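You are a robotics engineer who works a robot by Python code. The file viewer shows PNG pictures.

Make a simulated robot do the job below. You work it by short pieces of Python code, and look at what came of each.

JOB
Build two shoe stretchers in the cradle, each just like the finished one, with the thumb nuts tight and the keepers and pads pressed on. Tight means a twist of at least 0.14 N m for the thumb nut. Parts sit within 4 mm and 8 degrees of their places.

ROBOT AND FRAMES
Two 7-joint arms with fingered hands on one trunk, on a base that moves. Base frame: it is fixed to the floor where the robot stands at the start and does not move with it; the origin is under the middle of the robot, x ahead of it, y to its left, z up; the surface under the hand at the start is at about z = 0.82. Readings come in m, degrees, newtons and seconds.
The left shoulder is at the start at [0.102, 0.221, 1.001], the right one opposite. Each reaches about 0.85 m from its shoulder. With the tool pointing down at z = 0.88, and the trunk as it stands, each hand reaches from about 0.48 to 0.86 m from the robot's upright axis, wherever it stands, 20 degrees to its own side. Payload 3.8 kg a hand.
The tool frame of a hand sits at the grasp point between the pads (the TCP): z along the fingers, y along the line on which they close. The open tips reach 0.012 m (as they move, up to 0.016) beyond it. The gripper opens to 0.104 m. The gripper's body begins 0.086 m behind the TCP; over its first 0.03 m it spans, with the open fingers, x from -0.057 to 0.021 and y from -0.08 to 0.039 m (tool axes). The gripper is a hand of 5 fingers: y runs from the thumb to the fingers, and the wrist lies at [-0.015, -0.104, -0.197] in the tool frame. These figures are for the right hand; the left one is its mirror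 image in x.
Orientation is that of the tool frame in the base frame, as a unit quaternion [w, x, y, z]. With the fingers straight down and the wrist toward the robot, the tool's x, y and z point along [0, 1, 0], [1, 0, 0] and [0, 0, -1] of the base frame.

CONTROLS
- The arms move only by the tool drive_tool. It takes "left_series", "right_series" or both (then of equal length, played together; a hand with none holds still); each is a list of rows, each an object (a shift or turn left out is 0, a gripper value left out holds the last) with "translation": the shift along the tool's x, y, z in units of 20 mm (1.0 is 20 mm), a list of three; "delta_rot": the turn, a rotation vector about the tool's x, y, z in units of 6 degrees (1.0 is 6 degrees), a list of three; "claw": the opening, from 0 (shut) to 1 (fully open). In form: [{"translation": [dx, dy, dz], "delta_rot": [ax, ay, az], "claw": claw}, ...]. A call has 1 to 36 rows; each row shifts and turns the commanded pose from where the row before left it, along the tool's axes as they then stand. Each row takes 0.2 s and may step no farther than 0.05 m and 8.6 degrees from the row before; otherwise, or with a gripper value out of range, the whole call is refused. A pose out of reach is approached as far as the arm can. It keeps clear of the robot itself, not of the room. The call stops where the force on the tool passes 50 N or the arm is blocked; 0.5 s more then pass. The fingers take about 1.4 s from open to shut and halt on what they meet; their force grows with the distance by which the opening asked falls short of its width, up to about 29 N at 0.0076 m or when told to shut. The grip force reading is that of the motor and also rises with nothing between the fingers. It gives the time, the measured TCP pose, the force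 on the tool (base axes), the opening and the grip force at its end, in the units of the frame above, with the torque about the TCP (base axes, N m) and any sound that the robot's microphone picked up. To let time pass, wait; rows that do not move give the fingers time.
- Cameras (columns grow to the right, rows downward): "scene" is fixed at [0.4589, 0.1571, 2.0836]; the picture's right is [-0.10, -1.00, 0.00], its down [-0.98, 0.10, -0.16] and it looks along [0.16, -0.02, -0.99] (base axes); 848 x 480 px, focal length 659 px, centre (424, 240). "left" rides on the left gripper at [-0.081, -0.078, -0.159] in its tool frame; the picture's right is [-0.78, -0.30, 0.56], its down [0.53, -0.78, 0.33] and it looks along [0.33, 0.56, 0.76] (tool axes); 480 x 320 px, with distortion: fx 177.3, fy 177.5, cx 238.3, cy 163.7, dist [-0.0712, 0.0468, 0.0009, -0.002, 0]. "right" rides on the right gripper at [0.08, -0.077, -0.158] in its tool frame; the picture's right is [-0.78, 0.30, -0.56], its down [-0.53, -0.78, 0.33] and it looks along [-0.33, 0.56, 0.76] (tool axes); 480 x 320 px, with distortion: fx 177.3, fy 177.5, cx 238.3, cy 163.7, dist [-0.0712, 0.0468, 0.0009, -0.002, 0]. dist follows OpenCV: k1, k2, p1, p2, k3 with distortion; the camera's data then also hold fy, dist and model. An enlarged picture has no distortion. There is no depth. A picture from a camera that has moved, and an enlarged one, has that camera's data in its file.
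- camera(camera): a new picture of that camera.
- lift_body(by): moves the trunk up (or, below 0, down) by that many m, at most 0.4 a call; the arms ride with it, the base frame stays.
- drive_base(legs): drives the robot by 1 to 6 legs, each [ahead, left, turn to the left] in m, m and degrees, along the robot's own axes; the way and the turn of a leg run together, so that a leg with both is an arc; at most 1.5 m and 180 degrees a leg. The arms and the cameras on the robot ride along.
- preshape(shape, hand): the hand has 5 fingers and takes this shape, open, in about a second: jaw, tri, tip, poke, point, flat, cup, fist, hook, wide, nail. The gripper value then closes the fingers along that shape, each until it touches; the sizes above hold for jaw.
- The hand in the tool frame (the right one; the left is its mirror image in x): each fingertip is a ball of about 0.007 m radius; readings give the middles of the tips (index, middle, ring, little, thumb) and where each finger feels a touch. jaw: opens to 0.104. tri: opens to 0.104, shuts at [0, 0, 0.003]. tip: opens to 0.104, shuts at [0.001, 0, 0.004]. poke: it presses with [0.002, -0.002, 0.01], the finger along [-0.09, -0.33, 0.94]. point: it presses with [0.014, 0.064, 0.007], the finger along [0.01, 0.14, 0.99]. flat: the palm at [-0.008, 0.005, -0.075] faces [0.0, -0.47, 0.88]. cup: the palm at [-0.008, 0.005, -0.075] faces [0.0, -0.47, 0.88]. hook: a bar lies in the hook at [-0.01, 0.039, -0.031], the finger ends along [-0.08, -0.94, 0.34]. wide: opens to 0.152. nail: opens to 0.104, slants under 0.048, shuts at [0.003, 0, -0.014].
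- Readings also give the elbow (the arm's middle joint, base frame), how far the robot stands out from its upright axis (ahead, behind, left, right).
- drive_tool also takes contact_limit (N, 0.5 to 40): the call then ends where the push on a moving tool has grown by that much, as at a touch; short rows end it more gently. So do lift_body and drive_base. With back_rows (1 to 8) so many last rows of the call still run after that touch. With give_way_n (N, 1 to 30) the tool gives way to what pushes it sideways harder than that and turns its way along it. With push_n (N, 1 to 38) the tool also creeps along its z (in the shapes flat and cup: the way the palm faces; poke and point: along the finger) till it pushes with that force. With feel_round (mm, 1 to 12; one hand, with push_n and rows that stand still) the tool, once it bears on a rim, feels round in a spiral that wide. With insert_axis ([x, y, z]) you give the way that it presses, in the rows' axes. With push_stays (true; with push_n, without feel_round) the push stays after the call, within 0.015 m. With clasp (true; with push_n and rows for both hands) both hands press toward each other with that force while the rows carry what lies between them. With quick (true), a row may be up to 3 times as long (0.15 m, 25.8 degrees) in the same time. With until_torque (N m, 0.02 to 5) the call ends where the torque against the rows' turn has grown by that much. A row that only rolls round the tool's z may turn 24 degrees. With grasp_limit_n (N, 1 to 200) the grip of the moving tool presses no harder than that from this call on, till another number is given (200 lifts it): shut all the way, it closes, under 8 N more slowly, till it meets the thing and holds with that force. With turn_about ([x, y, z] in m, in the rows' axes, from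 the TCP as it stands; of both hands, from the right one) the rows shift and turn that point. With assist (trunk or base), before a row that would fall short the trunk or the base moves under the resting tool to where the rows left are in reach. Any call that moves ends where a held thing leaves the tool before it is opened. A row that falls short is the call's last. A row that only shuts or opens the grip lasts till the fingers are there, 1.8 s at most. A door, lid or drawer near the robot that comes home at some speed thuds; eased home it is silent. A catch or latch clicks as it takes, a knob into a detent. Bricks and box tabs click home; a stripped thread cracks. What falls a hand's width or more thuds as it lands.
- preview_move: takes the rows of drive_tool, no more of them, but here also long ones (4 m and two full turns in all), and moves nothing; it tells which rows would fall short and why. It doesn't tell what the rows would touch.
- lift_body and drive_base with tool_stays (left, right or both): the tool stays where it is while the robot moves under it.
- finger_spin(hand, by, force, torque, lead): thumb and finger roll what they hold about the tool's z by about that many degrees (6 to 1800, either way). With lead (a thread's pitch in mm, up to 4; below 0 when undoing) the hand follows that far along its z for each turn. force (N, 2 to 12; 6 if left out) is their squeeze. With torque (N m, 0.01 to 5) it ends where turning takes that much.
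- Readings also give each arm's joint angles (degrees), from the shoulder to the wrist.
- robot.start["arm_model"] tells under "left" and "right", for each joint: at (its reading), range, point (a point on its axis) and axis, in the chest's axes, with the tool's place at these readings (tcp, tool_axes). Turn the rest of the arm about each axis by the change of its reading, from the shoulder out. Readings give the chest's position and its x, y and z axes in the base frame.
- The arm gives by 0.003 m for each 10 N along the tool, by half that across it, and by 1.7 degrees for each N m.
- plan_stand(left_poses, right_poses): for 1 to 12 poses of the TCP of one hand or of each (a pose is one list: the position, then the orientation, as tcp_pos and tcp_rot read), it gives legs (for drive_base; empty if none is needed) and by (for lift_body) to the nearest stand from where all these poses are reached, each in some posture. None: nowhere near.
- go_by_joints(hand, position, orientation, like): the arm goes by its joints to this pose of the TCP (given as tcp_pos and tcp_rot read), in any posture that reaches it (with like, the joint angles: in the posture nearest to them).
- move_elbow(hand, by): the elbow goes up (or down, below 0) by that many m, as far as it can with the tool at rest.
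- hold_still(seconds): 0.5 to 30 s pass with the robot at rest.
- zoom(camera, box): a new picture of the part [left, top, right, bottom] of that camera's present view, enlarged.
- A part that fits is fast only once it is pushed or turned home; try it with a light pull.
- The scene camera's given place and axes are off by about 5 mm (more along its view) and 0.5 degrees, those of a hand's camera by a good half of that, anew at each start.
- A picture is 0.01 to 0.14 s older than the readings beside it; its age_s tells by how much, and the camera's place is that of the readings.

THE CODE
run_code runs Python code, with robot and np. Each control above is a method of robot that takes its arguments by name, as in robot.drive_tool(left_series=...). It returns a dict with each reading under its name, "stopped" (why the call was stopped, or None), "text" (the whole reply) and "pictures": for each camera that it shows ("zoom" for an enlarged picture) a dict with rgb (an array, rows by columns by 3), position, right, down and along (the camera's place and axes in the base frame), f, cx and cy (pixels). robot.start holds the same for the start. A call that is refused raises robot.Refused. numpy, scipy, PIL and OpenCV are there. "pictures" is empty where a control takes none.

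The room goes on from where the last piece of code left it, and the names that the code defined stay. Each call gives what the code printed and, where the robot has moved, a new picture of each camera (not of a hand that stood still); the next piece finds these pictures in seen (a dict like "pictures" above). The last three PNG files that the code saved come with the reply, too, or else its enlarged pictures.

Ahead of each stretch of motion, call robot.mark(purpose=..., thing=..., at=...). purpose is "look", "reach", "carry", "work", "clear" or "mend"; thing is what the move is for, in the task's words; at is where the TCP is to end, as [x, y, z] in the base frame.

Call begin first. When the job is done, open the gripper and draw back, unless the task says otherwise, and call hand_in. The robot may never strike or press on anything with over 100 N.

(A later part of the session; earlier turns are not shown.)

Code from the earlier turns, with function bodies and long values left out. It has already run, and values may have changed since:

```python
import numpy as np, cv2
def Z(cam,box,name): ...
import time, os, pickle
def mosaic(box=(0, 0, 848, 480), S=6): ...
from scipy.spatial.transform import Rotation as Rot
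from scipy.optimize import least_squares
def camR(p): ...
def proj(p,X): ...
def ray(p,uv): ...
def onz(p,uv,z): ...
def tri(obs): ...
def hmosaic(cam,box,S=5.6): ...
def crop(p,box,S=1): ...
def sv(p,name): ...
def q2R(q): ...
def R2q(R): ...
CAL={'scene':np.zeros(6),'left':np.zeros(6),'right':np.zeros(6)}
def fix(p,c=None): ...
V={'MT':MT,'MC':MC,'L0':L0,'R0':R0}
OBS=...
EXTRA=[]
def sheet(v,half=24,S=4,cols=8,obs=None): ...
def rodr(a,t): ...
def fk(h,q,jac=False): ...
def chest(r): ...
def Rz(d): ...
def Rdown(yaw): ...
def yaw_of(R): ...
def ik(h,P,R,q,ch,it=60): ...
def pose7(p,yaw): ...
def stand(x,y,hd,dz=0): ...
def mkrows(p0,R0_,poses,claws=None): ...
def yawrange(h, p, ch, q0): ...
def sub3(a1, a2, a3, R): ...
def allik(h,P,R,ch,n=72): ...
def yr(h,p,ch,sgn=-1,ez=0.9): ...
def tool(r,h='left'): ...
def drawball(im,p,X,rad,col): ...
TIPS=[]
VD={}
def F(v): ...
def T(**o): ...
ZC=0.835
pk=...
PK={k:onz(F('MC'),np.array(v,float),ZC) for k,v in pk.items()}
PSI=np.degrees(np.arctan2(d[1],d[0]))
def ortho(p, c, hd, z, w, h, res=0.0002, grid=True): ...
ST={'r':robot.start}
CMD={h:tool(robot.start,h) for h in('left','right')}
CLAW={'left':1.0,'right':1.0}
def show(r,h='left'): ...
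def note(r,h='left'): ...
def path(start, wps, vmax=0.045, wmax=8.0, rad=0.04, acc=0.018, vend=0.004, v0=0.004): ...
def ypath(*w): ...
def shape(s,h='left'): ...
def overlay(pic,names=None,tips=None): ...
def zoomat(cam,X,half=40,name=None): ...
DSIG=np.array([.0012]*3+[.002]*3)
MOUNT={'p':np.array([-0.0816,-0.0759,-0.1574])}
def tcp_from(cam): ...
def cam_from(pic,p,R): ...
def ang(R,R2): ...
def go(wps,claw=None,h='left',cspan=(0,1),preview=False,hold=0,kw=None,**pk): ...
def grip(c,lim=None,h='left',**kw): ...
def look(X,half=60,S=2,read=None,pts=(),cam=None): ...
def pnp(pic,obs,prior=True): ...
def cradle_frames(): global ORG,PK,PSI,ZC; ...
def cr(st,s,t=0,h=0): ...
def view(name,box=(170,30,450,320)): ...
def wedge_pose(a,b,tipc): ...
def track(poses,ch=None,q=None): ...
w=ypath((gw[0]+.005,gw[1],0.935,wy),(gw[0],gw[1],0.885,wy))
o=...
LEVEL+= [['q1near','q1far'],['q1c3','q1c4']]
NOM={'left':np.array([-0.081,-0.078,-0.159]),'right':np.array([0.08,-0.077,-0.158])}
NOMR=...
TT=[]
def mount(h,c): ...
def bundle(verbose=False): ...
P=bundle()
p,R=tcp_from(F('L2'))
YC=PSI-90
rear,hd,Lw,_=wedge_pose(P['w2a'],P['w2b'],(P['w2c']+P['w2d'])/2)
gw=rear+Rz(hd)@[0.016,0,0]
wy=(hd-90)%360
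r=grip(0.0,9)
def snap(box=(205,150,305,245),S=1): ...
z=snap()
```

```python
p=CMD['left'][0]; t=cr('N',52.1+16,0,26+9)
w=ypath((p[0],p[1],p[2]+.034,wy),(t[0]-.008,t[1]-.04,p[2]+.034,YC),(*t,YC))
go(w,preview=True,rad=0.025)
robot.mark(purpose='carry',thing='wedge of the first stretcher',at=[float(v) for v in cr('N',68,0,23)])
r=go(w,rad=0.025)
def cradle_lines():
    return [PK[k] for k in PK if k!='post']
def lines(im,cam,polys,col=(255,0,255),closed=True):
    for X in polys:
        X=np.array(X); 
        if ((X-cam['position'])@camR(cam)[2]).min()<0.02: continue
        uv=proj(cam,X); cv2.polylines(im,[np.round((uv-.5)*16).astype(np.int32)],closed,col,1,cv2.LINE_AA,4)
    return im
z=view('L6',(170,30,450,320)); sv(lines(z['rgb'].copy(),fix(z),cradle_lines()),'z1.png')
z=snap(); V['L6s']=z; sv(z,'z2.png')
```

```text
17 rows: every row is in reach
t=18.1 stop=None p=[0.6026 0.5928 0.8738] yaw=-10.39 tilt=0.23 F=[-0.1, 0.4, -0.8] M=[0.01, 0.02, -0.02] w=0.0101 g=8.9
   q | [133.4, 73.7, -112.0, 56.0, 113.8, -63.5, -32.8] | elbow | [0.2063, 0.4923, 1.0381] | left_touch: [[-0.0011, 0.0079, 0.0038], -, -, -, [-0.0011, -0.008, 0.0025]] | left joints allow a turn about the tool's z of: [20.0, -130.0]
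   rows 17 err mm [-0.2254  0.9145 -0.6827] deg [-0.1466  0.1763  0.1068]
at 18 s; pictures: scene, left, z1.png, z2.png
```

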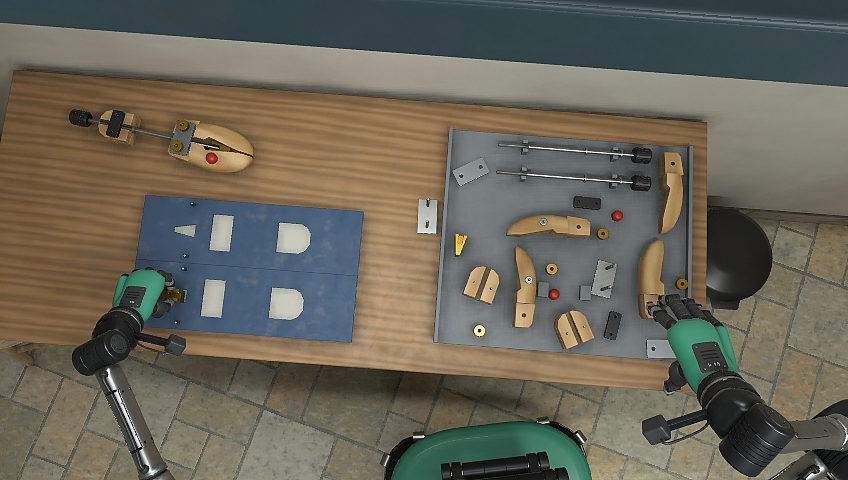

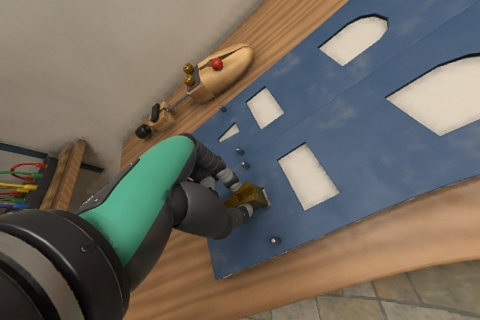

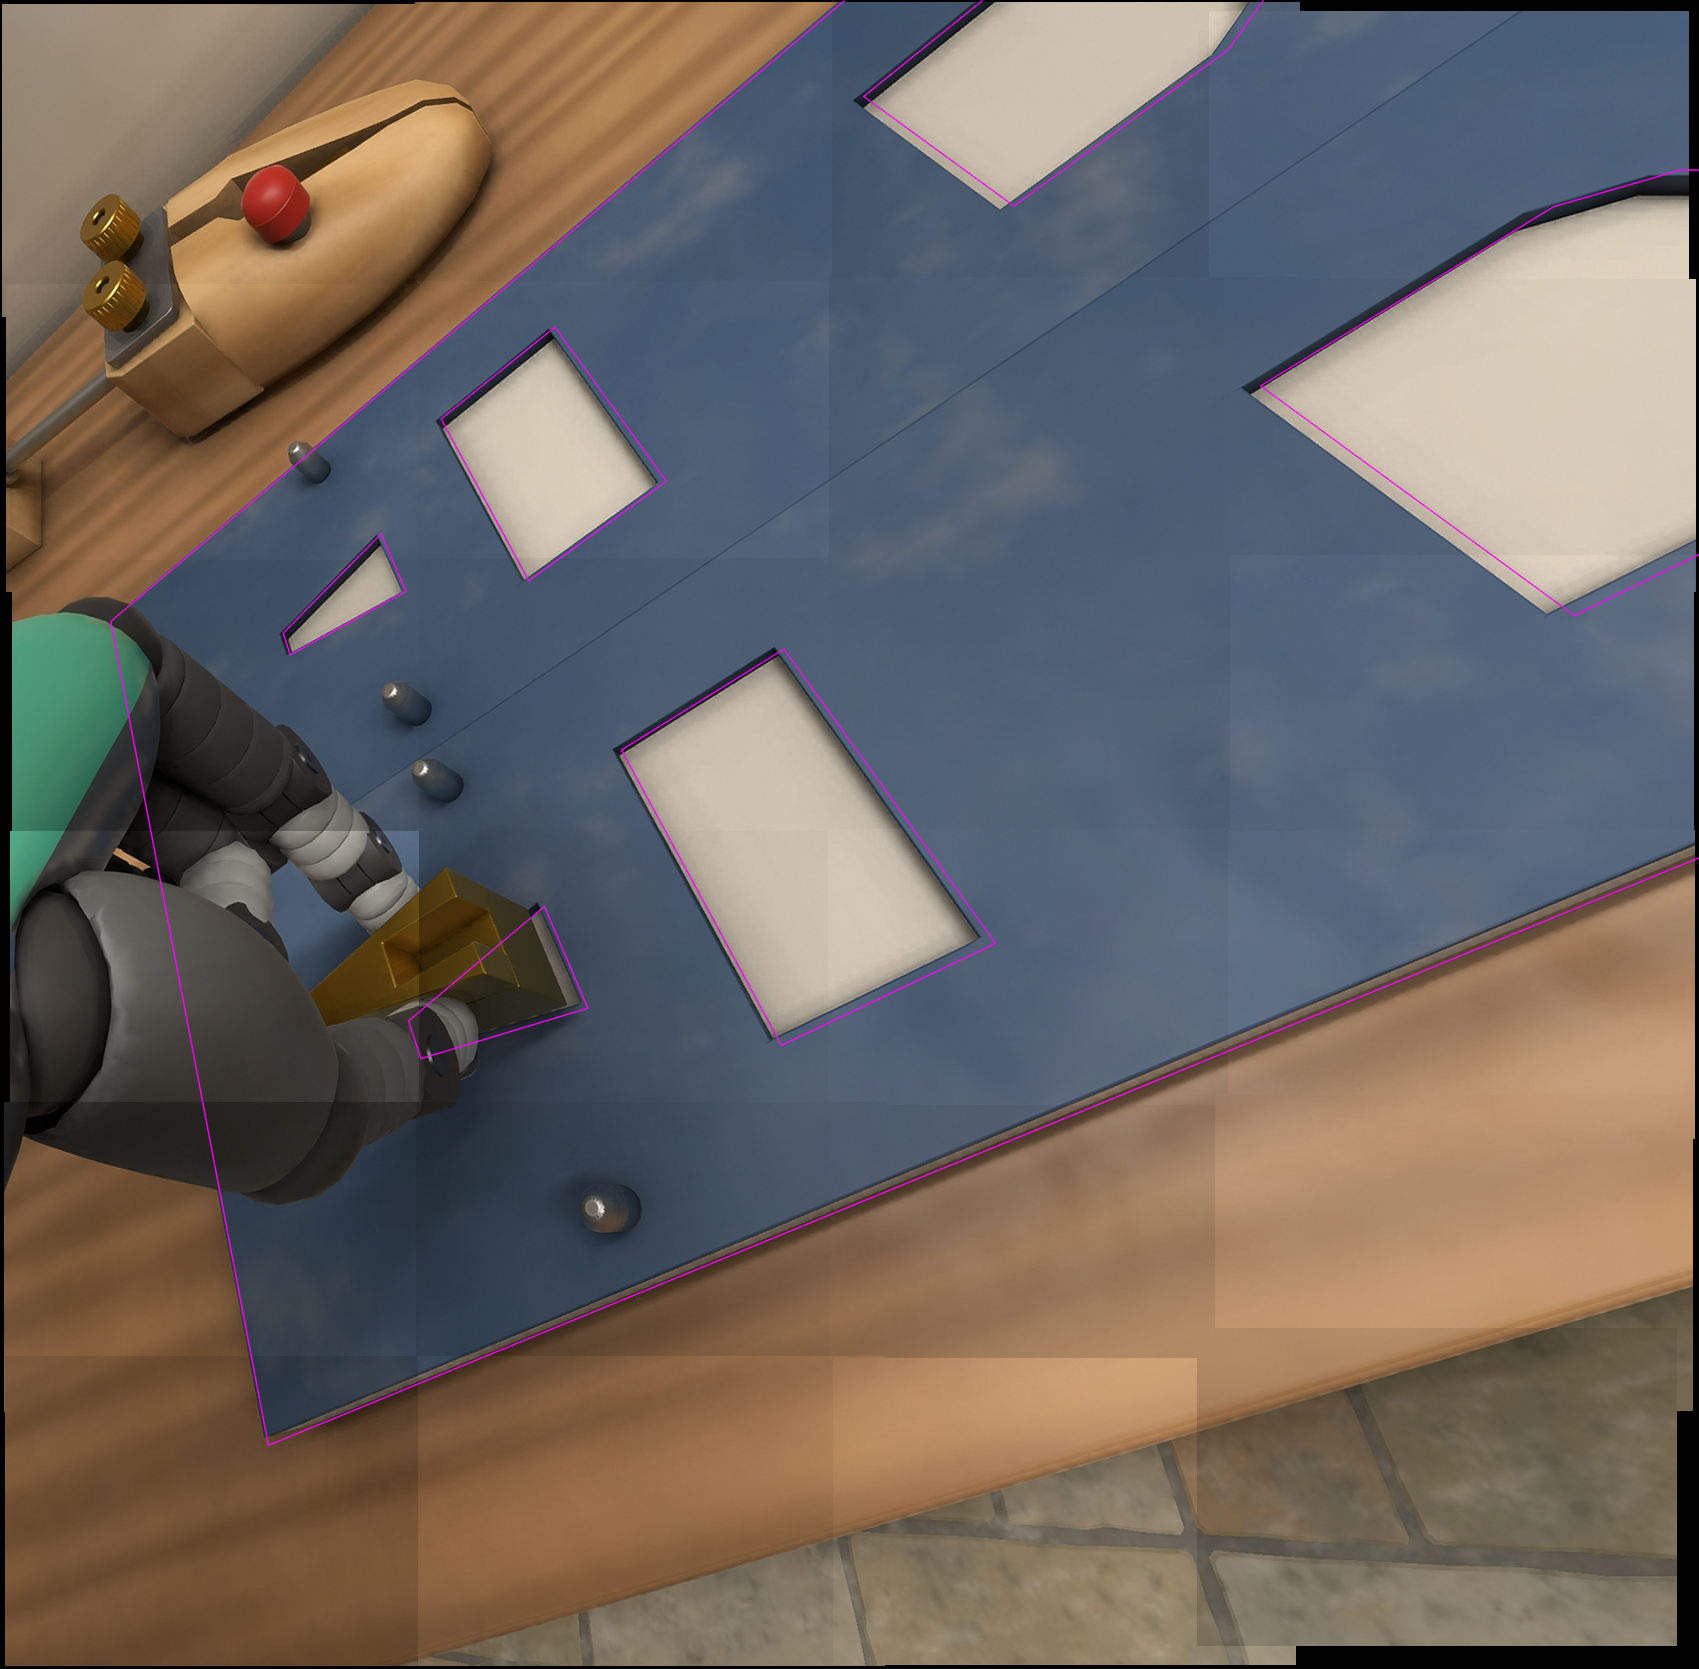

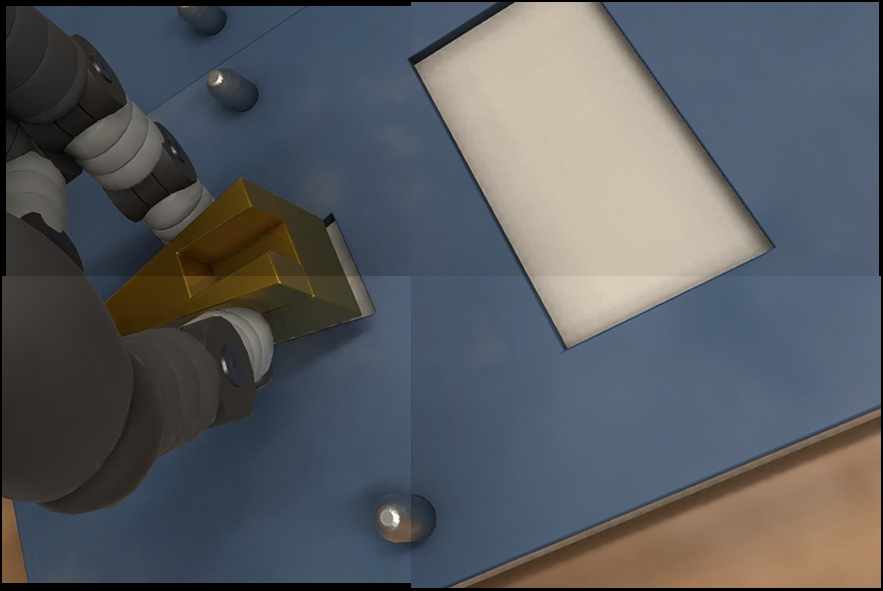

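```python
for n,uv in dict(pkN1=(613,750),pkN2=(775,647),pkN4=(980,937),pkN3=(770,1040),cNL=(264,1437)).items(): OBS[n]['L6']=uv
for k,dct in dict(Fp={0:(436,421),1:(550,328),2:(657,483),3:(524,580)},Fw={0:(280,634),1:(378,537),2:(401,590),3:(287,654)},Fh={0:(854,100),7:(1001,209)},Nh={0:(1241,388),7:(1547,613),1:(1526,212)},Nw={1:(537,903),2:(581,1004)}).items():
    for i,uv in dct.items(): OBS[f'{k}{i}']=dict(MC=pk[k][i],L6=uv); LEVEL[7].append(f'{k}{i}')
OBS['Nh0']['L4']=(401,107); OBS['Nh7']['L4']=(286,202)
for i,(a,b) in enumerate(zip([(297,448),(390,690),(421,768),(594,1208)],[(809,639),(767,953),(756,1030),(712,1355)])): OBS[f'post{i}']=dict(L6=a,MC=b)
LEVEL.append([f'post{i}' for i in range(4)])
OBS['mn1']=dict(L6=(100,217),MC=(755,168)); OBS['mn2']=dict(L6=(103,284),MC=(717,294))
t0=time.time(); P=bundle(); print(time.time()-t0)
cradle_frames(); YC=PSI-90
print(P['post0'],P['mn1'],P['mn2'],P['q1c3'],P['p1c3'],P['w2a'])
for k,X in PK.items():
    if k[0]=='N': print(k,np.round(((X-ORG['N'])@Rz(PSI))[:,:2]*1000,1).tolist())
```

```text
scene [ 2.8968 -2.5298  3.0547] [-0.256   0.6725  0.6165] sd [2.5614 2.4805 1.6213]
left [ 0.4221 -1.7884  1.8308] [ 0.1333 -0.0585 -0.0129] sd [0.4393 0.419  0.8033]
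right [ 2.5814 -0.3556 -9.5102] [-0.104   0.3743  0.1325] sd [0.6414 0.6469 0.9791]
mount [ -81.6734  -75.7176 -157.9678]
L0 [ 0.3 -0.2  1.5] [-0.05 -0.01 -0.05] vision-reading, -cmd [-0.7 -0.3  0.9] [-0.07  0.08  0.03] 
R0 [ 0.7 -0.7 -0. ] [-0.03  0.09  0.03] vision-reading, -cmd
L1 [-0.  -1.2  0.3] [-0.01  0.02 -0.07] vision-reading, -cmd [-1.5 -0.  -0.4] [0.14 0.02 0.01] 
L2 [ 0.4 -0.9  0.2] [ 0.   -0.03  0.03] vision-reading, -cmd [-0.5  0.8 -0.4] [ 0.17 -0.01 -0.05] 
L3 [-0.7  1.2 -0.1] [ 0.06 -0.01  0.03] vision-reading, -cmd [-1.8  3.6 -0.1] [-0.21 -0.1  -0.01] [-1.8  3.6 -0.1]
R1 [1.3 0.6 1. ] [ 0.02 -0.02 -0.01] vision-reading, -cmd
L4 [ 0.6 -1.   0.3] [-0.01  0.05 -0.04] vision-reading, -cmd [ 0.6 -0.1  0.3] [ 0.   -0.09  0.09] [ 0.7 -1.4 -0.5]
L6 [ 0.3  0.  -1.1] [0.04 0.03 0.07] vision-reading, -cmd [-0.6  0.  -0. ] [-0.02 -0.02  0.  ] [-0.8  1.  -0.7]
tips [[-0.2, -1.4], [0.1, 0.6], [-1.8, 2.2], [-4.5, -3.1], [-0.7, -0.3], [0.2, 0.2], [1.5, 2.0], [-0.4, -0.6], [3.4, 2.1], [-1.3, 0.4]]
14.818058729171753
0.839179884966713 79.3892548583426 {'N': array([0.5917, 0.5253, 0.8392]), 'F': array([0.7144, 0.5021, 0.8392])}
[0.7747 0.5507 0.8523] [0.9209 0.5505 0.8812] [0.8808 0.5641 0.8817] [0.6768 0.1304 0.8238] [0.6448 0.0105 0.8313] [0.5159 0.0952 0.8593]
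Np [[19.5, -34.8], [-19.5, -34.6], [-19.7, 34.8], [19.7, 34.7]]
Nw [[90.7, -4.5], [50.2, -12.0], [50.5, 12.1], [90.7, 4.5]]
Nh [[-107.1, -28.7], [-150.6, -28.6], [-162.2, -22.5], [-169.8, -9.9], [-169.7, 10.1], [-162.0, 23.1], [-149.8, 29.0], [-107.0, 28.8]]
at 18 s; pictures: none, as the robot has not moved
```

```python
c4=F('L4'); zt=P['w1a'][2]
tipc=onz(c4,np.array([(1109,752),(1127,792.)]),zt); rear1,hd1,L1_,_=wedge_pose(P['w1a'],P['w1b'],tipc.mean(0)); print(rear1,hd1,L1_)
print(((onz(c4,np.array([(1265,703),(1294,759),(1421,661),(1458,723),(1109,752),(1127,792.),(1399,627),(1482,761)]),zt)-rear1)@Rz(hd1))*1000)
def vert(cam,xy,uv):   # height at which the ray passes over xy
    d=ray(cam,uv); k=((np.array(xy[:2])-cam['position'][:2])@d[:2])/(d[:2]@d[:2]); X=cam['position']+k*d; return X[2],np.linalg.norm(X[:2]-xy[:2])*1000
print('tray top',vert(c4,P['w1b'],(1427,830)),vert(c4,tipc[1],(1124,847)),vert(c4,P['w2b'],(604,1030)),'table',vert(c4,P['cNR'],(291,554)),'pocket floor',vert(F('L6'),P['Nh0'],(1251,394)))
def fitpose(views,model,p0,R0_,sp=(.003,.003,.003),sr=(3,3,5)):
    # views: list of (camera, {model index: uv}); world pose of the part, with a prior
    model={k:np.array(v,float)/1000 for k,v in model.items()}
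    def pose(x): return p0+x[:3],Rot.from_rotvec(x[3:]).as_matrix()@R0_
    def res(x):
        p,R=pose(x); return np.concatenate([proj(c,p+R@model[k])-uv for c,o in views for k,uv in o.items()]+[x[:3]/sp,np.degrees(x[3:])/sr])
    s=least_squares(res,np.zeros(6),loss='soft_l1',f_scale=1.5,x_scale=.001); p,R=pose(s.x)
    sd=np.sqrt(np.diag(np.linalg.inv(s.jac.T@s.jac)))
    print('fit res',np.round(res(s.x)[:-6],1).tolist()); print('  shift',s.x[:3]*1000,'turn',np.degrees(s.x[3:]),'sd',np.round(sd[:3]*1000,2),np.round(np.degrees(sd[3:]),2))
    return p,R
def incr(p,R,st): return np.round((p-ORG[st])@Rz(PSI)*1000,2),np.round(np.degrees(Rot.from_matrix(Rz(-PSI)@R).as_rotvec()),2)
WM=dict(rl=(0,10.8,0),rr=(0,-10.8,0),sfl=(17,4.7,0),sfr=(17,-4.7,0),srl=(0,4.7,0),srr=(0,-4.7,0),rlb=(0,10.8,-31),rrb=(0,-10.8,-31),tl=(38,3.4,0),tr=(38,-3.4,0))
pT,RT=tcp_from(F('L6')); cs=cam_from(V['L6s'],pT,RT)
pw,Rw=fitpose([(cs,dict(rr=(241,179),rl=(279,283),sfr=(177,253),sfl=(190,298),srr=(250,207),srl=(271,252),rlb=(361,315)))],WM,pT+Rz(PSI)@[-.016,0,.0045],Rz(PSI),sp=(.003,.003,.001))
print(incr(pw,Rw,'N'))
```

```text
[0.6577 0.0495 0.8594] 162.9632842195659 0.03851055014341242
[[ 17.9133  -4.9269   0.0104]
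 [ 17.9446   4.6172   0.0104]
 [ -0.0949  -5.1106   0.0104]
 [  0.0211   5.0202   0.0104]
 [ 38.5553  -3.5738   0.0104]
 [ 38.4658   3.5738   0.0104]
 [  0.001  -11.0197   0.0104]
 [ -0.0289  10.9617   0.0104]]
tray top (np.float64(0.8278729046393211), np.float64(0.12660272324271885)) (np.float64(0.8286025997331702), np.float64(0.15636611198546074)) (np.float64(0.827342081836091), np.float64(0.03683462135100084)) table (np.float64(0.8214773634525147), np.float64(0.7802489708633067)) pocket floor (np.float64(0.8372266117673861), np.float64(1.4436265862738238))
fit res [-1.0, 0.2, 0.3, -0.0, 1.2, -0.3, 2.5, -0.3, 0.5, 0.1, -3.4, 0.2, -0.8, 0.2]
  shift [-1.7453 -2.2516  4.2577] turn [-0.4311  1.8624  0.4613] sd [0.57 0.36 1.03] [0.52 0.52 0.49]
(array([49.8 ,  3.59, 43.37]), array([1.75, 0.77, 0.46]))
at 18 s; pictures: none, as the robot has not moved
```

```python
WM=dict(rl=(0,11,0),rr=(0,-11,0),sfl=(17.9,4.9,0),sfr=(17.9,-4.9,0),srl=(0,5,0),srr=(0,-5,0),rlb=(0,11,-31.5),rrb=(0,-11,-31.5),tl=(38.5,3.55,0),tr=(38.5,-3.55,0))
pw,Rw=fitpose([(cs,dict(rr=(241,179),rl=(279,283),sfr=(177,253),sfl=(190,298),srr=(250,207),srl=(271,252),rlb=(361,315)))],WM,pT+Rz(PSI)@[-.016,0,.0045],Rz(PSI),sp=(.003,.003,.0005))
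print(incr(pw,Rw,'N'), incr(pT,Rz(PSI),'N'))
z=zoomat('scene',pw,35); im=z['rgb'].copy()
lines(im,fix(z),[[pw+Rw@np.array(WM[k])/1000 for k in('rl','rr','tr','tl')],[pw+Rw@np.array(WM[k])/1000 for k in('rl','rr','rrb','rlb')]],(0,255,0)); lines(im,fix(z),cradle_lines())
sv(np.vstack([z['rgb'],im]),'z1.png')
```

```text
fit res [0.1, 0.4, 0.1, -0.6, 0.1, -0.2, 1.2, 0.6, 0.9, -1.0, -2.8, 0.9, -0.6, -0.1]
  shift [ 0.4965 -1.0406  0.2114] turn [-0.7072  2.2865  0.0805] sd [0.28 0.19 0.47] [0.5  0.49 0.5 ]
(array([51.41,  1.61, 39.32]), array([2.12, 1.12, 0.08])) (array([68.34,  2.29, 34.61]), array([0., 0., 0.]))
at 18 s; pictures: z1.png
```

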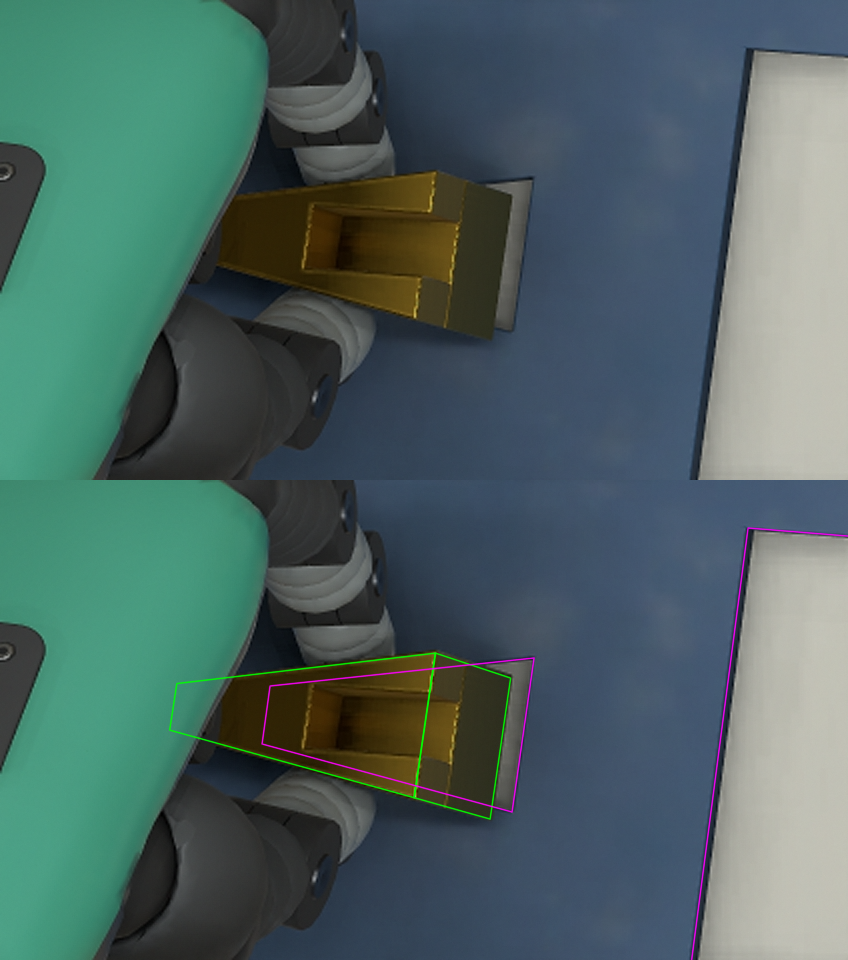

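```python
CMD['left']=(pT,RT)
def crv(s=0,t=0,h=0): return Rz(PSI)@np.array([s,t,h])/1000
p,R=CMD['left']
r=go([(p+crv(.5,-2.6,-3),R),(p+crv(.5,-2.6,-12),R)],kw=dict(contact_limit=3),vmax=0.004,rad=0.001,hold=1)
z=snap(); z2=zoomat('scene',pw,35); sv(z,'z1.png'); sv(lines(z2['rgb'].copy(),fix(z2),cradle_lines()),'z2.png')
print((r['left_tcp_pos'][2]-ZC)*1000)
```

```text
t=19.2 stop=None p=[0.6051 0.5932 0.8636] yaw=-10.23 tilt=0.11 F=[-0.2, 0.4, 0.0] M=[0.01, -0.02, -0.04] w=0.0101 g=9.8
   q | [131.5, 73.6, -111.9, 56.0, 114.5, -61.8, -33.2] | elbow | [0.2029, 0.4957, 1.0365] | left_touch: [[-0.0009, 0.008, 0.0041], -, -, -, [-0.0008, -0.0076, 0.003]] | left joints allow a turn about the tool's z of: [20.0, -130.0]
   rows 5 err mm [0.4613 0.3422 1.8128] deg [ 0.0901 -0.0727  0.159 ]
24.420115033287004
at 19 s; pictures: scene, left, z1.png, z2.png
```

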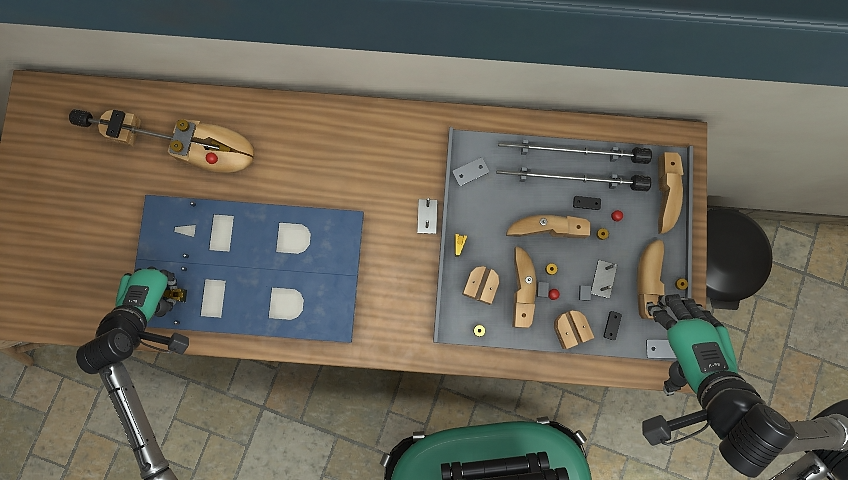

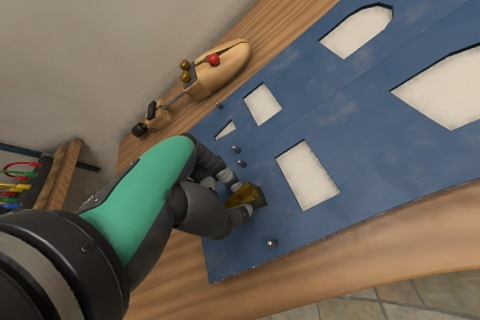

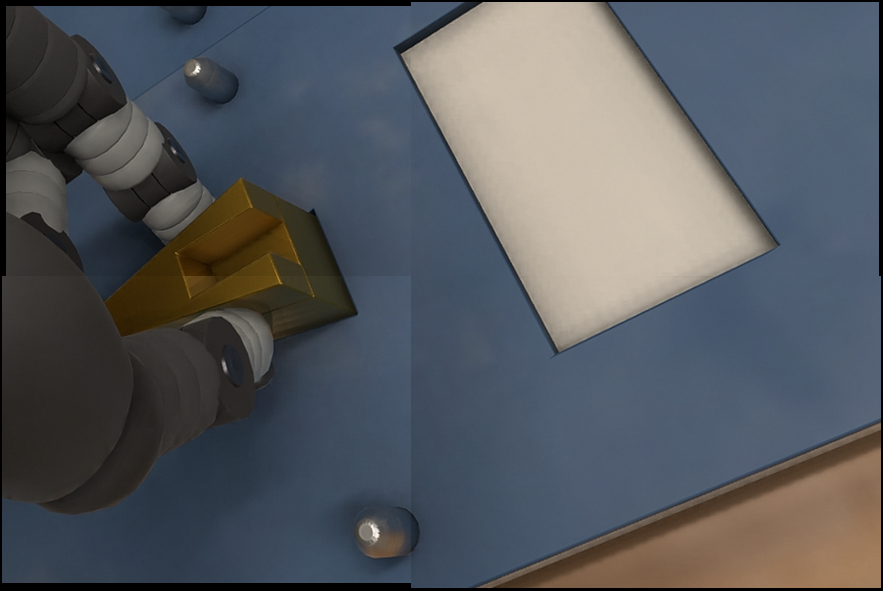

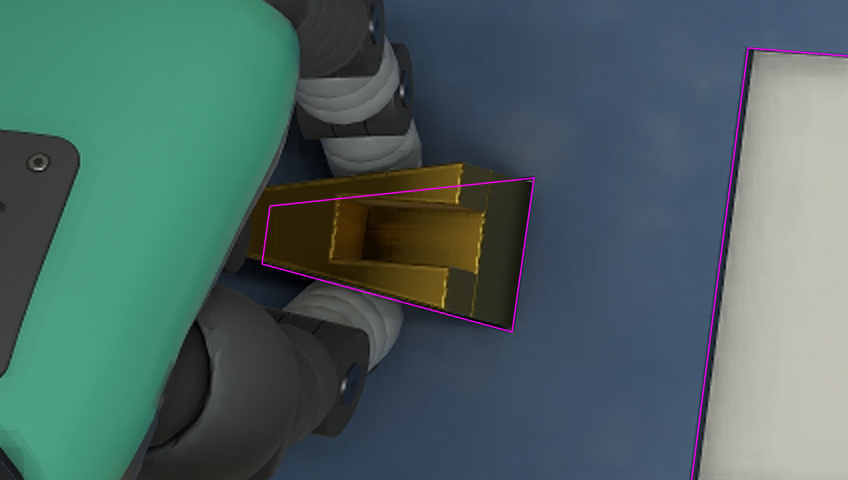

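```python
a=T(L3=(1074,1474),L4=(713,993)); b=T(L3=(1546,1559),L4=(726,1344)); print(a,b,P['h1a'],P['h1b'])
ZH=(a[0][2]+b[0][2])/2
def heel_pose(pa,pb):  # pa: the pin on the left when looking to the round end
    c=(pa+pb)/2; d=pa-pb; return np.array([c[0],c[1],ZH]),np.degrees(np.arctan2(d[1],d[0]))+90   # heading of the flat (toe) end
hc,hh=heel_pose(P['h1a'],P['h1b']); print(hc,hh,np.linalg.norm(P['h1a']-P['h1b']))
print(np.round((onz(F('L4'),np.array([(713,993),(726,1344),(981,988),(1034,1397),(1077,1026),(1133,1364),(1153,1114),(1181,1271),(719,1128),(720,1190),(1157,1152),(1173,1233.)]),ZH)-hc)@Rz(hh)*1000,1).tolist())
robot.mark(purpose='clear',thing='wedge of the first stretcher',at=[float(v) for v in cr('N',40,0,90)])
r=grip(0.3)
p,R=CMD['left']
r=go([(p+crv(0,0,35),R),(p+crv(-50,0,75),Rdown(YC+5))],rad=0.02)
z=zoomat('scene',cr('N',70,0,20),35); sv(lines(z['rgb'].copy(),fix(z),[[cr('N',51.3+WM[k][0],WM[k][1],28.5) for k in('rl','rr','tr','tl')]],(0,255,0)),'z1.png')
```

```text
(array([0.5476, 0.0598, 0.8607]), 0.0535732138867918) (array([0.5224, 0.0098, 0.8602]), 0.07983521516600786) [0.5661 0.0383 0.8699] [0.5505 0.0079 0.87  ]
[0.5583 0.0231 0.8604] 152.83619658575782 0.03411497400289533
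[[26.4, -27.7, 0.0], [25.9, 28.3, 0.0], [-15.9, -28.1, 0.0], [-16.2, 28.0, 0.0], [-27.8, -22.3, 0.0], [-28.2, 22.0, 0.0], [-35.2, -10.2, 0.0], [-35.2, 9.9, 0.0], [26.0, -4.6, 0.0], [26.2, 5.3, 0.0], [-34.9, -5.1, 0.0], [-35.1, 5.2, 0.0]]
t=20.9 stop=None p=[0.6053 0.5927 0.8617] yaw=-10.23 tilt=0.11 F=[1.0, -0.9, -0.2] M=[-0.02, 0.01, 0.0] w=0.0288 g=0.0
   q | [131.4, 73.5, -111.9, 55.9, 114.5, -61.8, -33.3] | elbow | [0.2047, 0.4926, 1.0372] | left_mean force: [-0.32, 0.0, 0.18] | right_mean force: [0.19, -0.1, -0.02] | left joints allow a turn about the tool's z of: [20.0, -130.0]
   tips [[-0.0004, 0.0231, 0.0044], [0.009, -0.0029, -0.0474], [0.0005, -0.0249, 0.0033]]
t=22.4 stop=None p=[0.5951 0.5435 0.9365] yaw=-5.75 tilt=0.26 F=[-0.4, 1.0, 0.4] M=[-0.02, 0.01, 0.01] w=0.0288 g=0.1
   q | [141.3, 77.3, -108.1, 71.1, 100.1, -69.1, -13.2] | elbow | [0.1828, 0.5017, 1.0472] | left joints allow a turn about the tool's z of: [40.0, -140.0]
   rows 5 err mm [-0.3319 -0.2128 -0.2872] deg [ 0.069  -0.2467 -0.1424]
at 22 s; pictures: scene, left, z1.png
```

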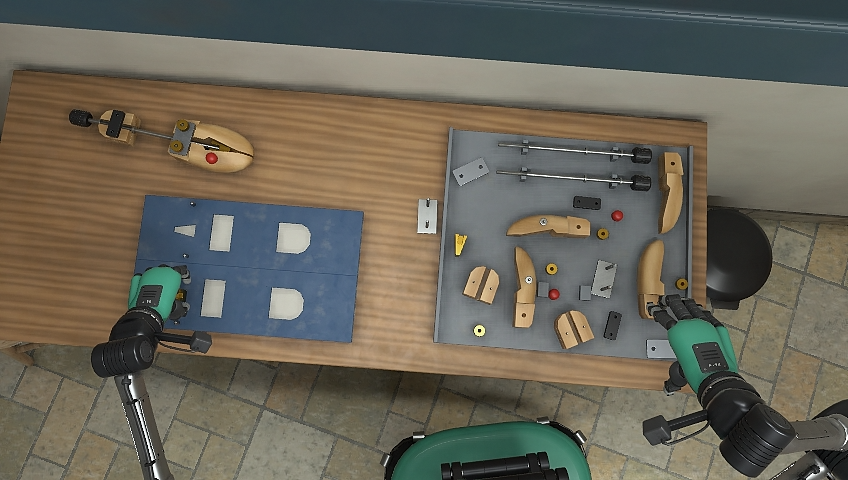

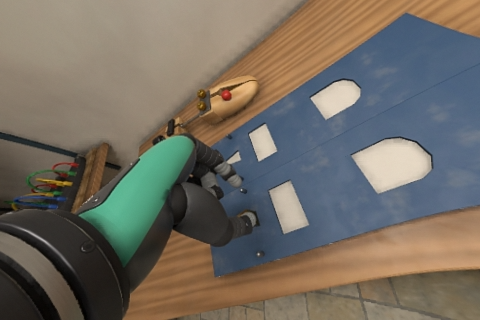

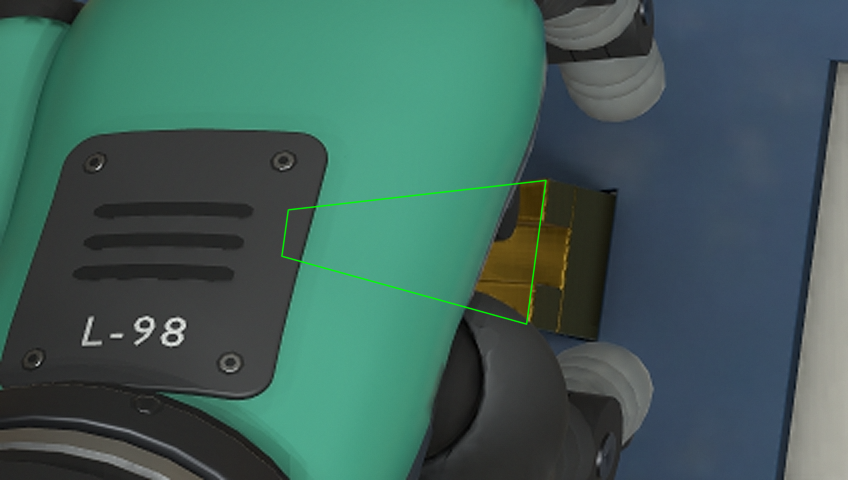

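```python
gh=hc+Rz(hh)@[0.002,0,0]; hy=hh-90
w=ypath((gh[0]+.004,gh[1]+.02,0.925,hy),(gh[0],gh[1],0.888,hy))
go(w,preview=True)
robot.mark(purpose='reach',thing='heel block of the first stretcher',at=[float(gh[0]),float(gh[1]),0.852])
shape('tri')
r=go(w,claw=0.72,rad=0.03); print(r['left_fingertips'])
z=view('L7',(190,110,400,310)); sv(overlay(z,tips=r),'z1.png')
z=zoomat('right',CMD['left'][0]+[0,0,.02],45); sv(crop(z,(0,0,480,320),2),'z2.png')
```

```text
15 rows: every row is in reach
t=23.3 stop=None p=[0.5953 0.5436 0.9364] yaw=-5.84 tilt=0.11 F=[-0.2, 0.2, -0.1] M=[-0.01, 0.03, 0.02] w=0.0959 g=0.1
   q | [141.3, 77.2, -108.1, 70.9, 100.3, -69.2, -13.4] | elbow | [0.1853, 0.4995, 1.046]
[[-0.0076, 0.0589, 0.0025], [0.0094, 0.054, 0.004], [0.0249, -0.0072, -0.0548], [0.0362, -0.0086, -0.0621], [-0.0003, -0.0585, 0.0012]]
t=26.9 stop=None p=[0.5563 0.0216 0.8863] yaw=62.93 tilt=0.16 F=[0.1, 0.0, -0.2] M=[-0.01, 0.02, 0.0] w=0.0757 g=0.0
   q | [139.5, 7.1, -111.9, 86.3, 95.6, -102.2, 132.6] | elbow | [0.3607, 0.2321, 1.1442] | left joints allow a turn about the tool's z of: [230.0, -70.0]
   rows 15 err mm [-0.2491 -2.3884 -1.7   ] deg [-0.0845  0.1383  0.0921]
[[-0.0089, 0.0437, 0.0044], [0.0089, 0.0445, 0.0043], [0.0249, -0.0072, -0.0548], [0.0354, -0.0077, -0.0626], [0.0002, -0.0454, 0.0031]]
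at 27 s; pictures: scene, left, z1.png, z2.png
```

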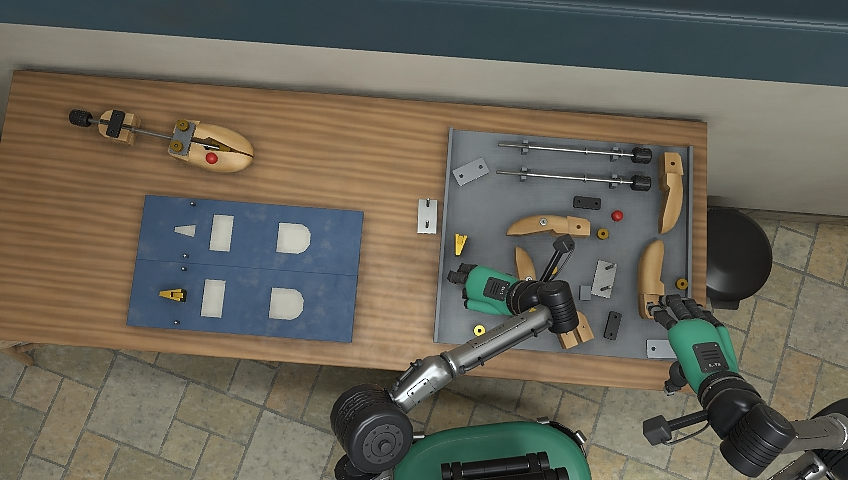

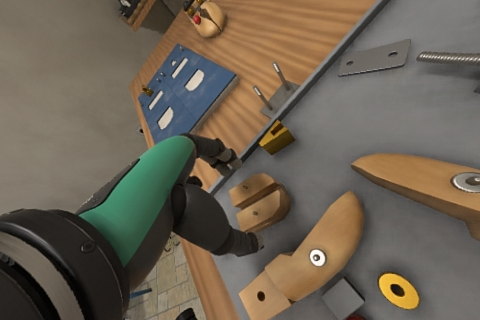

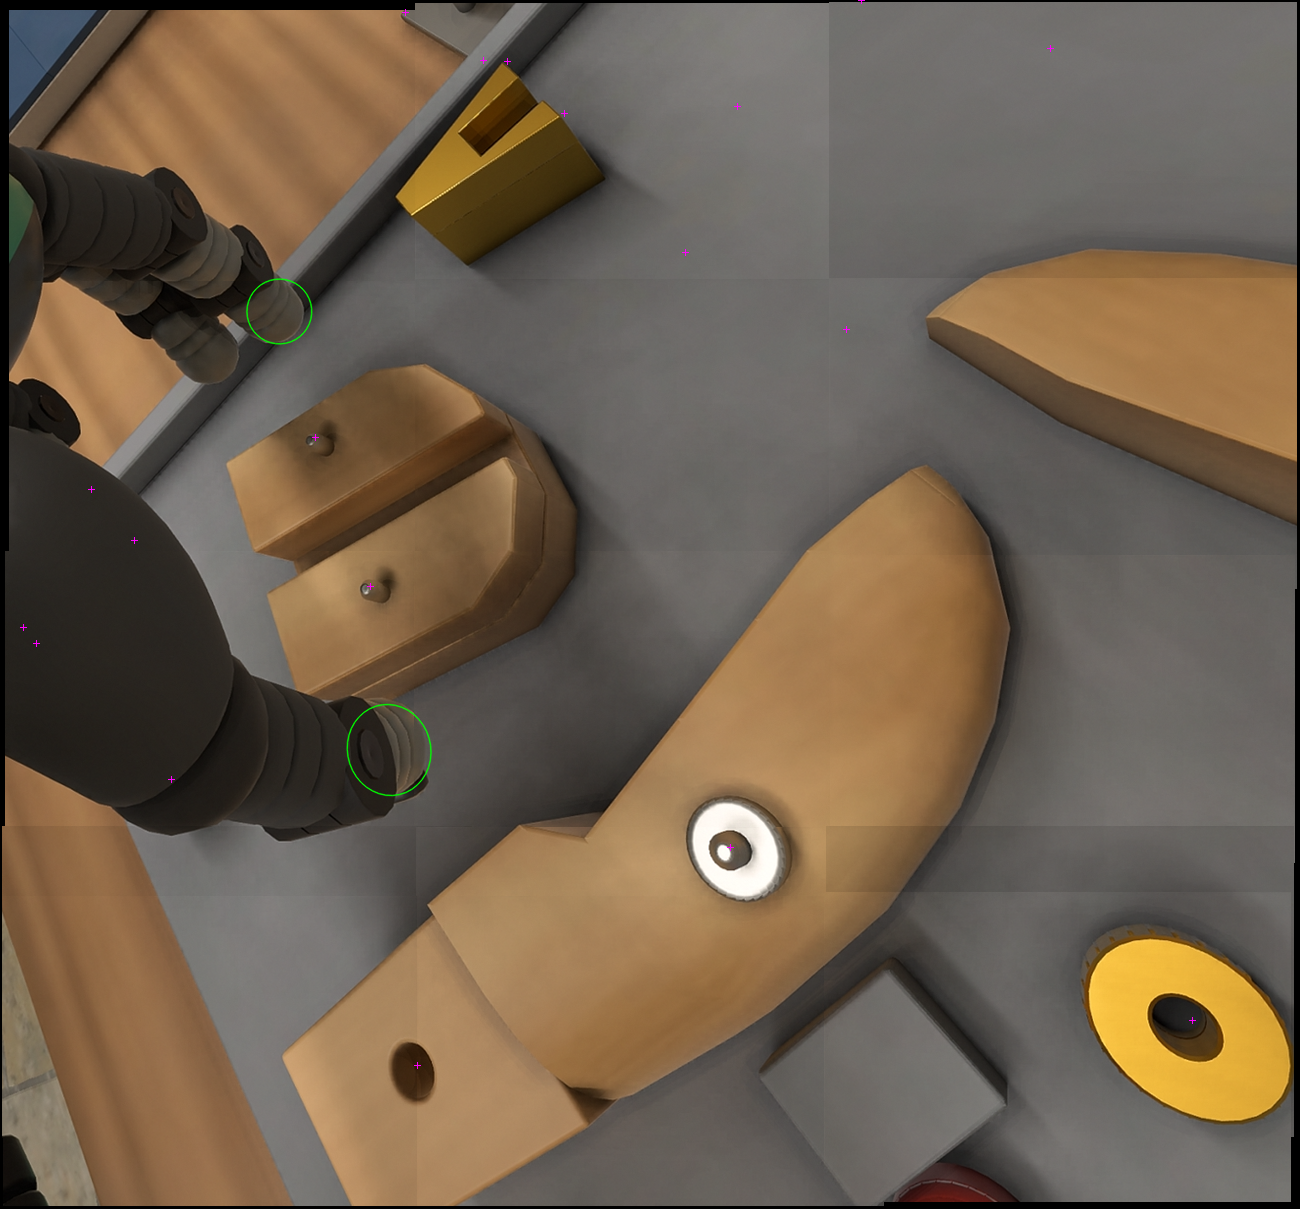

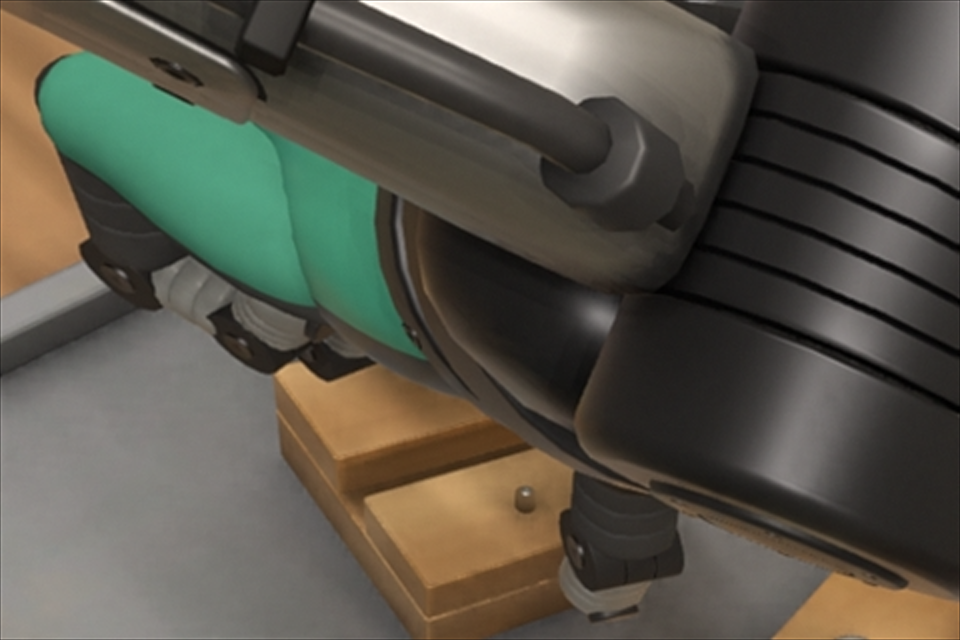

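```python
def locate(name,o,add=True):
    c=pnp(V[name],o); CMD['left']=tcp_from(c); V[name]['fit']=c
    if add:
        for n,uv in o.items():
            if n in OBS: OBS[n][name]=uv
    return c
c=locate('L7',dict(h1a=(310,441),h1b=(365,589),Bstud=(724,852),Bhole=(412,1071),n2=(1186,1027),w1a=(504,64),w1b=(560,116)))
r=go(ypath((gh[0],gh[1],0.872,hy),(gh[0],gh[1],0.8535,hy)),claw=0.63,cspan=(0,0.5))
r=grip(0.0,14)
z=snap(); V['L8']=z; sv(overlay(z,tips=r),'z1.png')
```

```text
pnp res [0.8, -0.5, 0.2, 0.4, -0.1, 0.5, -0.7, 0.0, 0.2, -0.6, -0.5, -0.1, 0.2, 0.2] d [ 1.0247 -0.5173  0.3321] [ 0.0146  0.0209 -0.0123]
  vision tcp [0.5561 0.0217 0.8863] yaw 62.96 minus cmd [-0.4976 -2.2927 -1.6824] [-0.0427  0.2348  0.1202] minus reading [-0.2485  0.0956  0.0176]
t=27.9 stop=None p=[0.557  0.0261 0.8549] yaw=62.82 tilt=0.16 F=[0.0, 0.4, 0.5] M=[0.01, 0.01, 0.0] w=0.0637 g=0.1
   q | [138.1, 6.8, -114.7, 88.1, 94.5, -99.0, 134.7] | elbow | [0.3655, 0.2279, 1.1336] | left joints allow a turn about the tool's z of: [270.0, -70.0]
   rows 3 err mm [0.4509 2.1116 1.4   ] deg [ 0.1383  0.0845 -0.0193]
t=29.0 stop=None p=[0.5566 0.026  0.8547] yaw=62.82 tilt=0.00 F=[1.3, 0.1, -0.2] M=[0.02, 0.02, -0.01] w=0.0526 g=14.0
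   q | [138.1, 6.8, -114.6, 88.2, 94.5, -99.0, 134.8] | elbow | [0.3655, 0.2279, 1.1336] | left_mean force: [0.34, 0.25, 0.2] | left_touch: [[-0.0087, 0.0275, 0.004], [0.0088, 0.0268, 0.0038], -, -, [0.0002, -0.0291, 0.0029]] | right_mean force: [0.03, 0.1, -0.1] | left joints allow a turn about the tool's z of: [270.0, -70.0]
   tips [[-0.0093, 0.032, 0.005], [0.0088, 0.0323, 0.0043], [0.0, -0.0353, 0.0023]]
at 29 s; pictures: scene, left, z1.png
```

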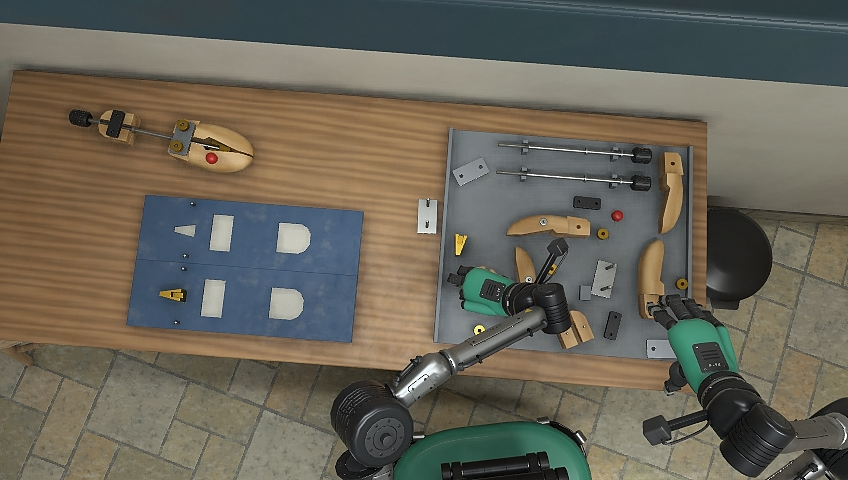

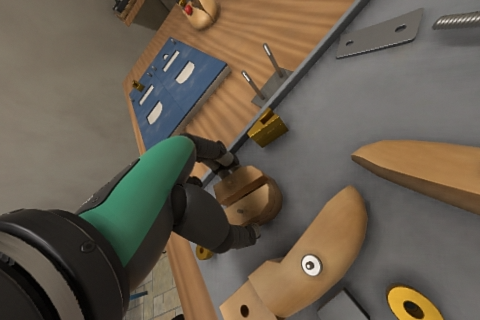

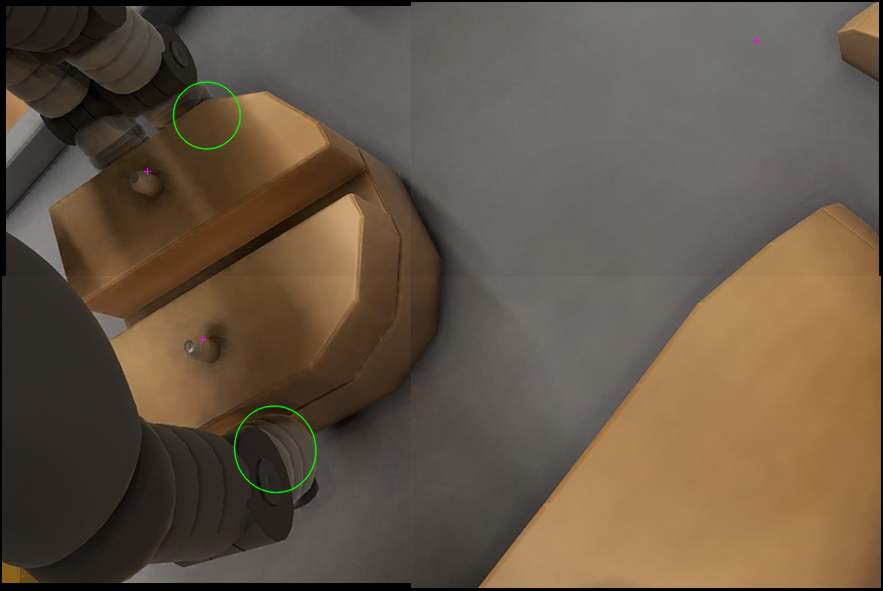

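```python
p=CMD['left'][0]; t=cr('N',-133.9+2,-1.3,26.5+7)
w=ypath((p[0],p[1],p[2]+.036,hy),(t[0],t[1]-.004,p[2]+.036,YC),(*t,YC))
robot.mark(purpose='carry',thing='heel block of the first stretcher',at=[float(v) for v in cr('N',-132,0,24)])
r=go(w,rad=0.025,vend=0.002,acc=0.014)
def show_cr(name,box=(170,60,400,280)):
    z=view(name,box); sv(lines(z['rgb'].copy(),fix(z),cradle_lines()),'z1.png'); return z
z=show_cr('L9',(180,60,400,280))
zs=zoomat('scene',t,40); V['S9']=zs; sv(lines(zs['rgb'].copy(),fix(zs),cradle_lines()),'z2.png')
```

```text
t=32.2 stop=None p=[0.5727 0.3968 0.8747] yaw=-10.55 tilt=0.47 F=[-0.5, 0.7, -0.6] M=[-0.02, 0.02, -0.01] w=0.0492 g=14.2
   q | [143.7, 84.5, -115.2, 104.1, 89.1, -61.6, 9.8] | elbow | [0.1547, 0.5091, 1.0232] | left_touch: [[-0.0091, 0.0281, 0.0047], [0.0088, 0.0288, 0.0039], -, -, [-0.0008, -0.0281, 0.0023]] | left joints allow a turn about the tool's z of: [120.0, -170.0]
   rows 14 err mm [4.0478 1.4291 2.0201] deg [ 0.381  -0.2795  0.0605]
at 32 s; pictures: scene, left, z1.png, z2.png
```

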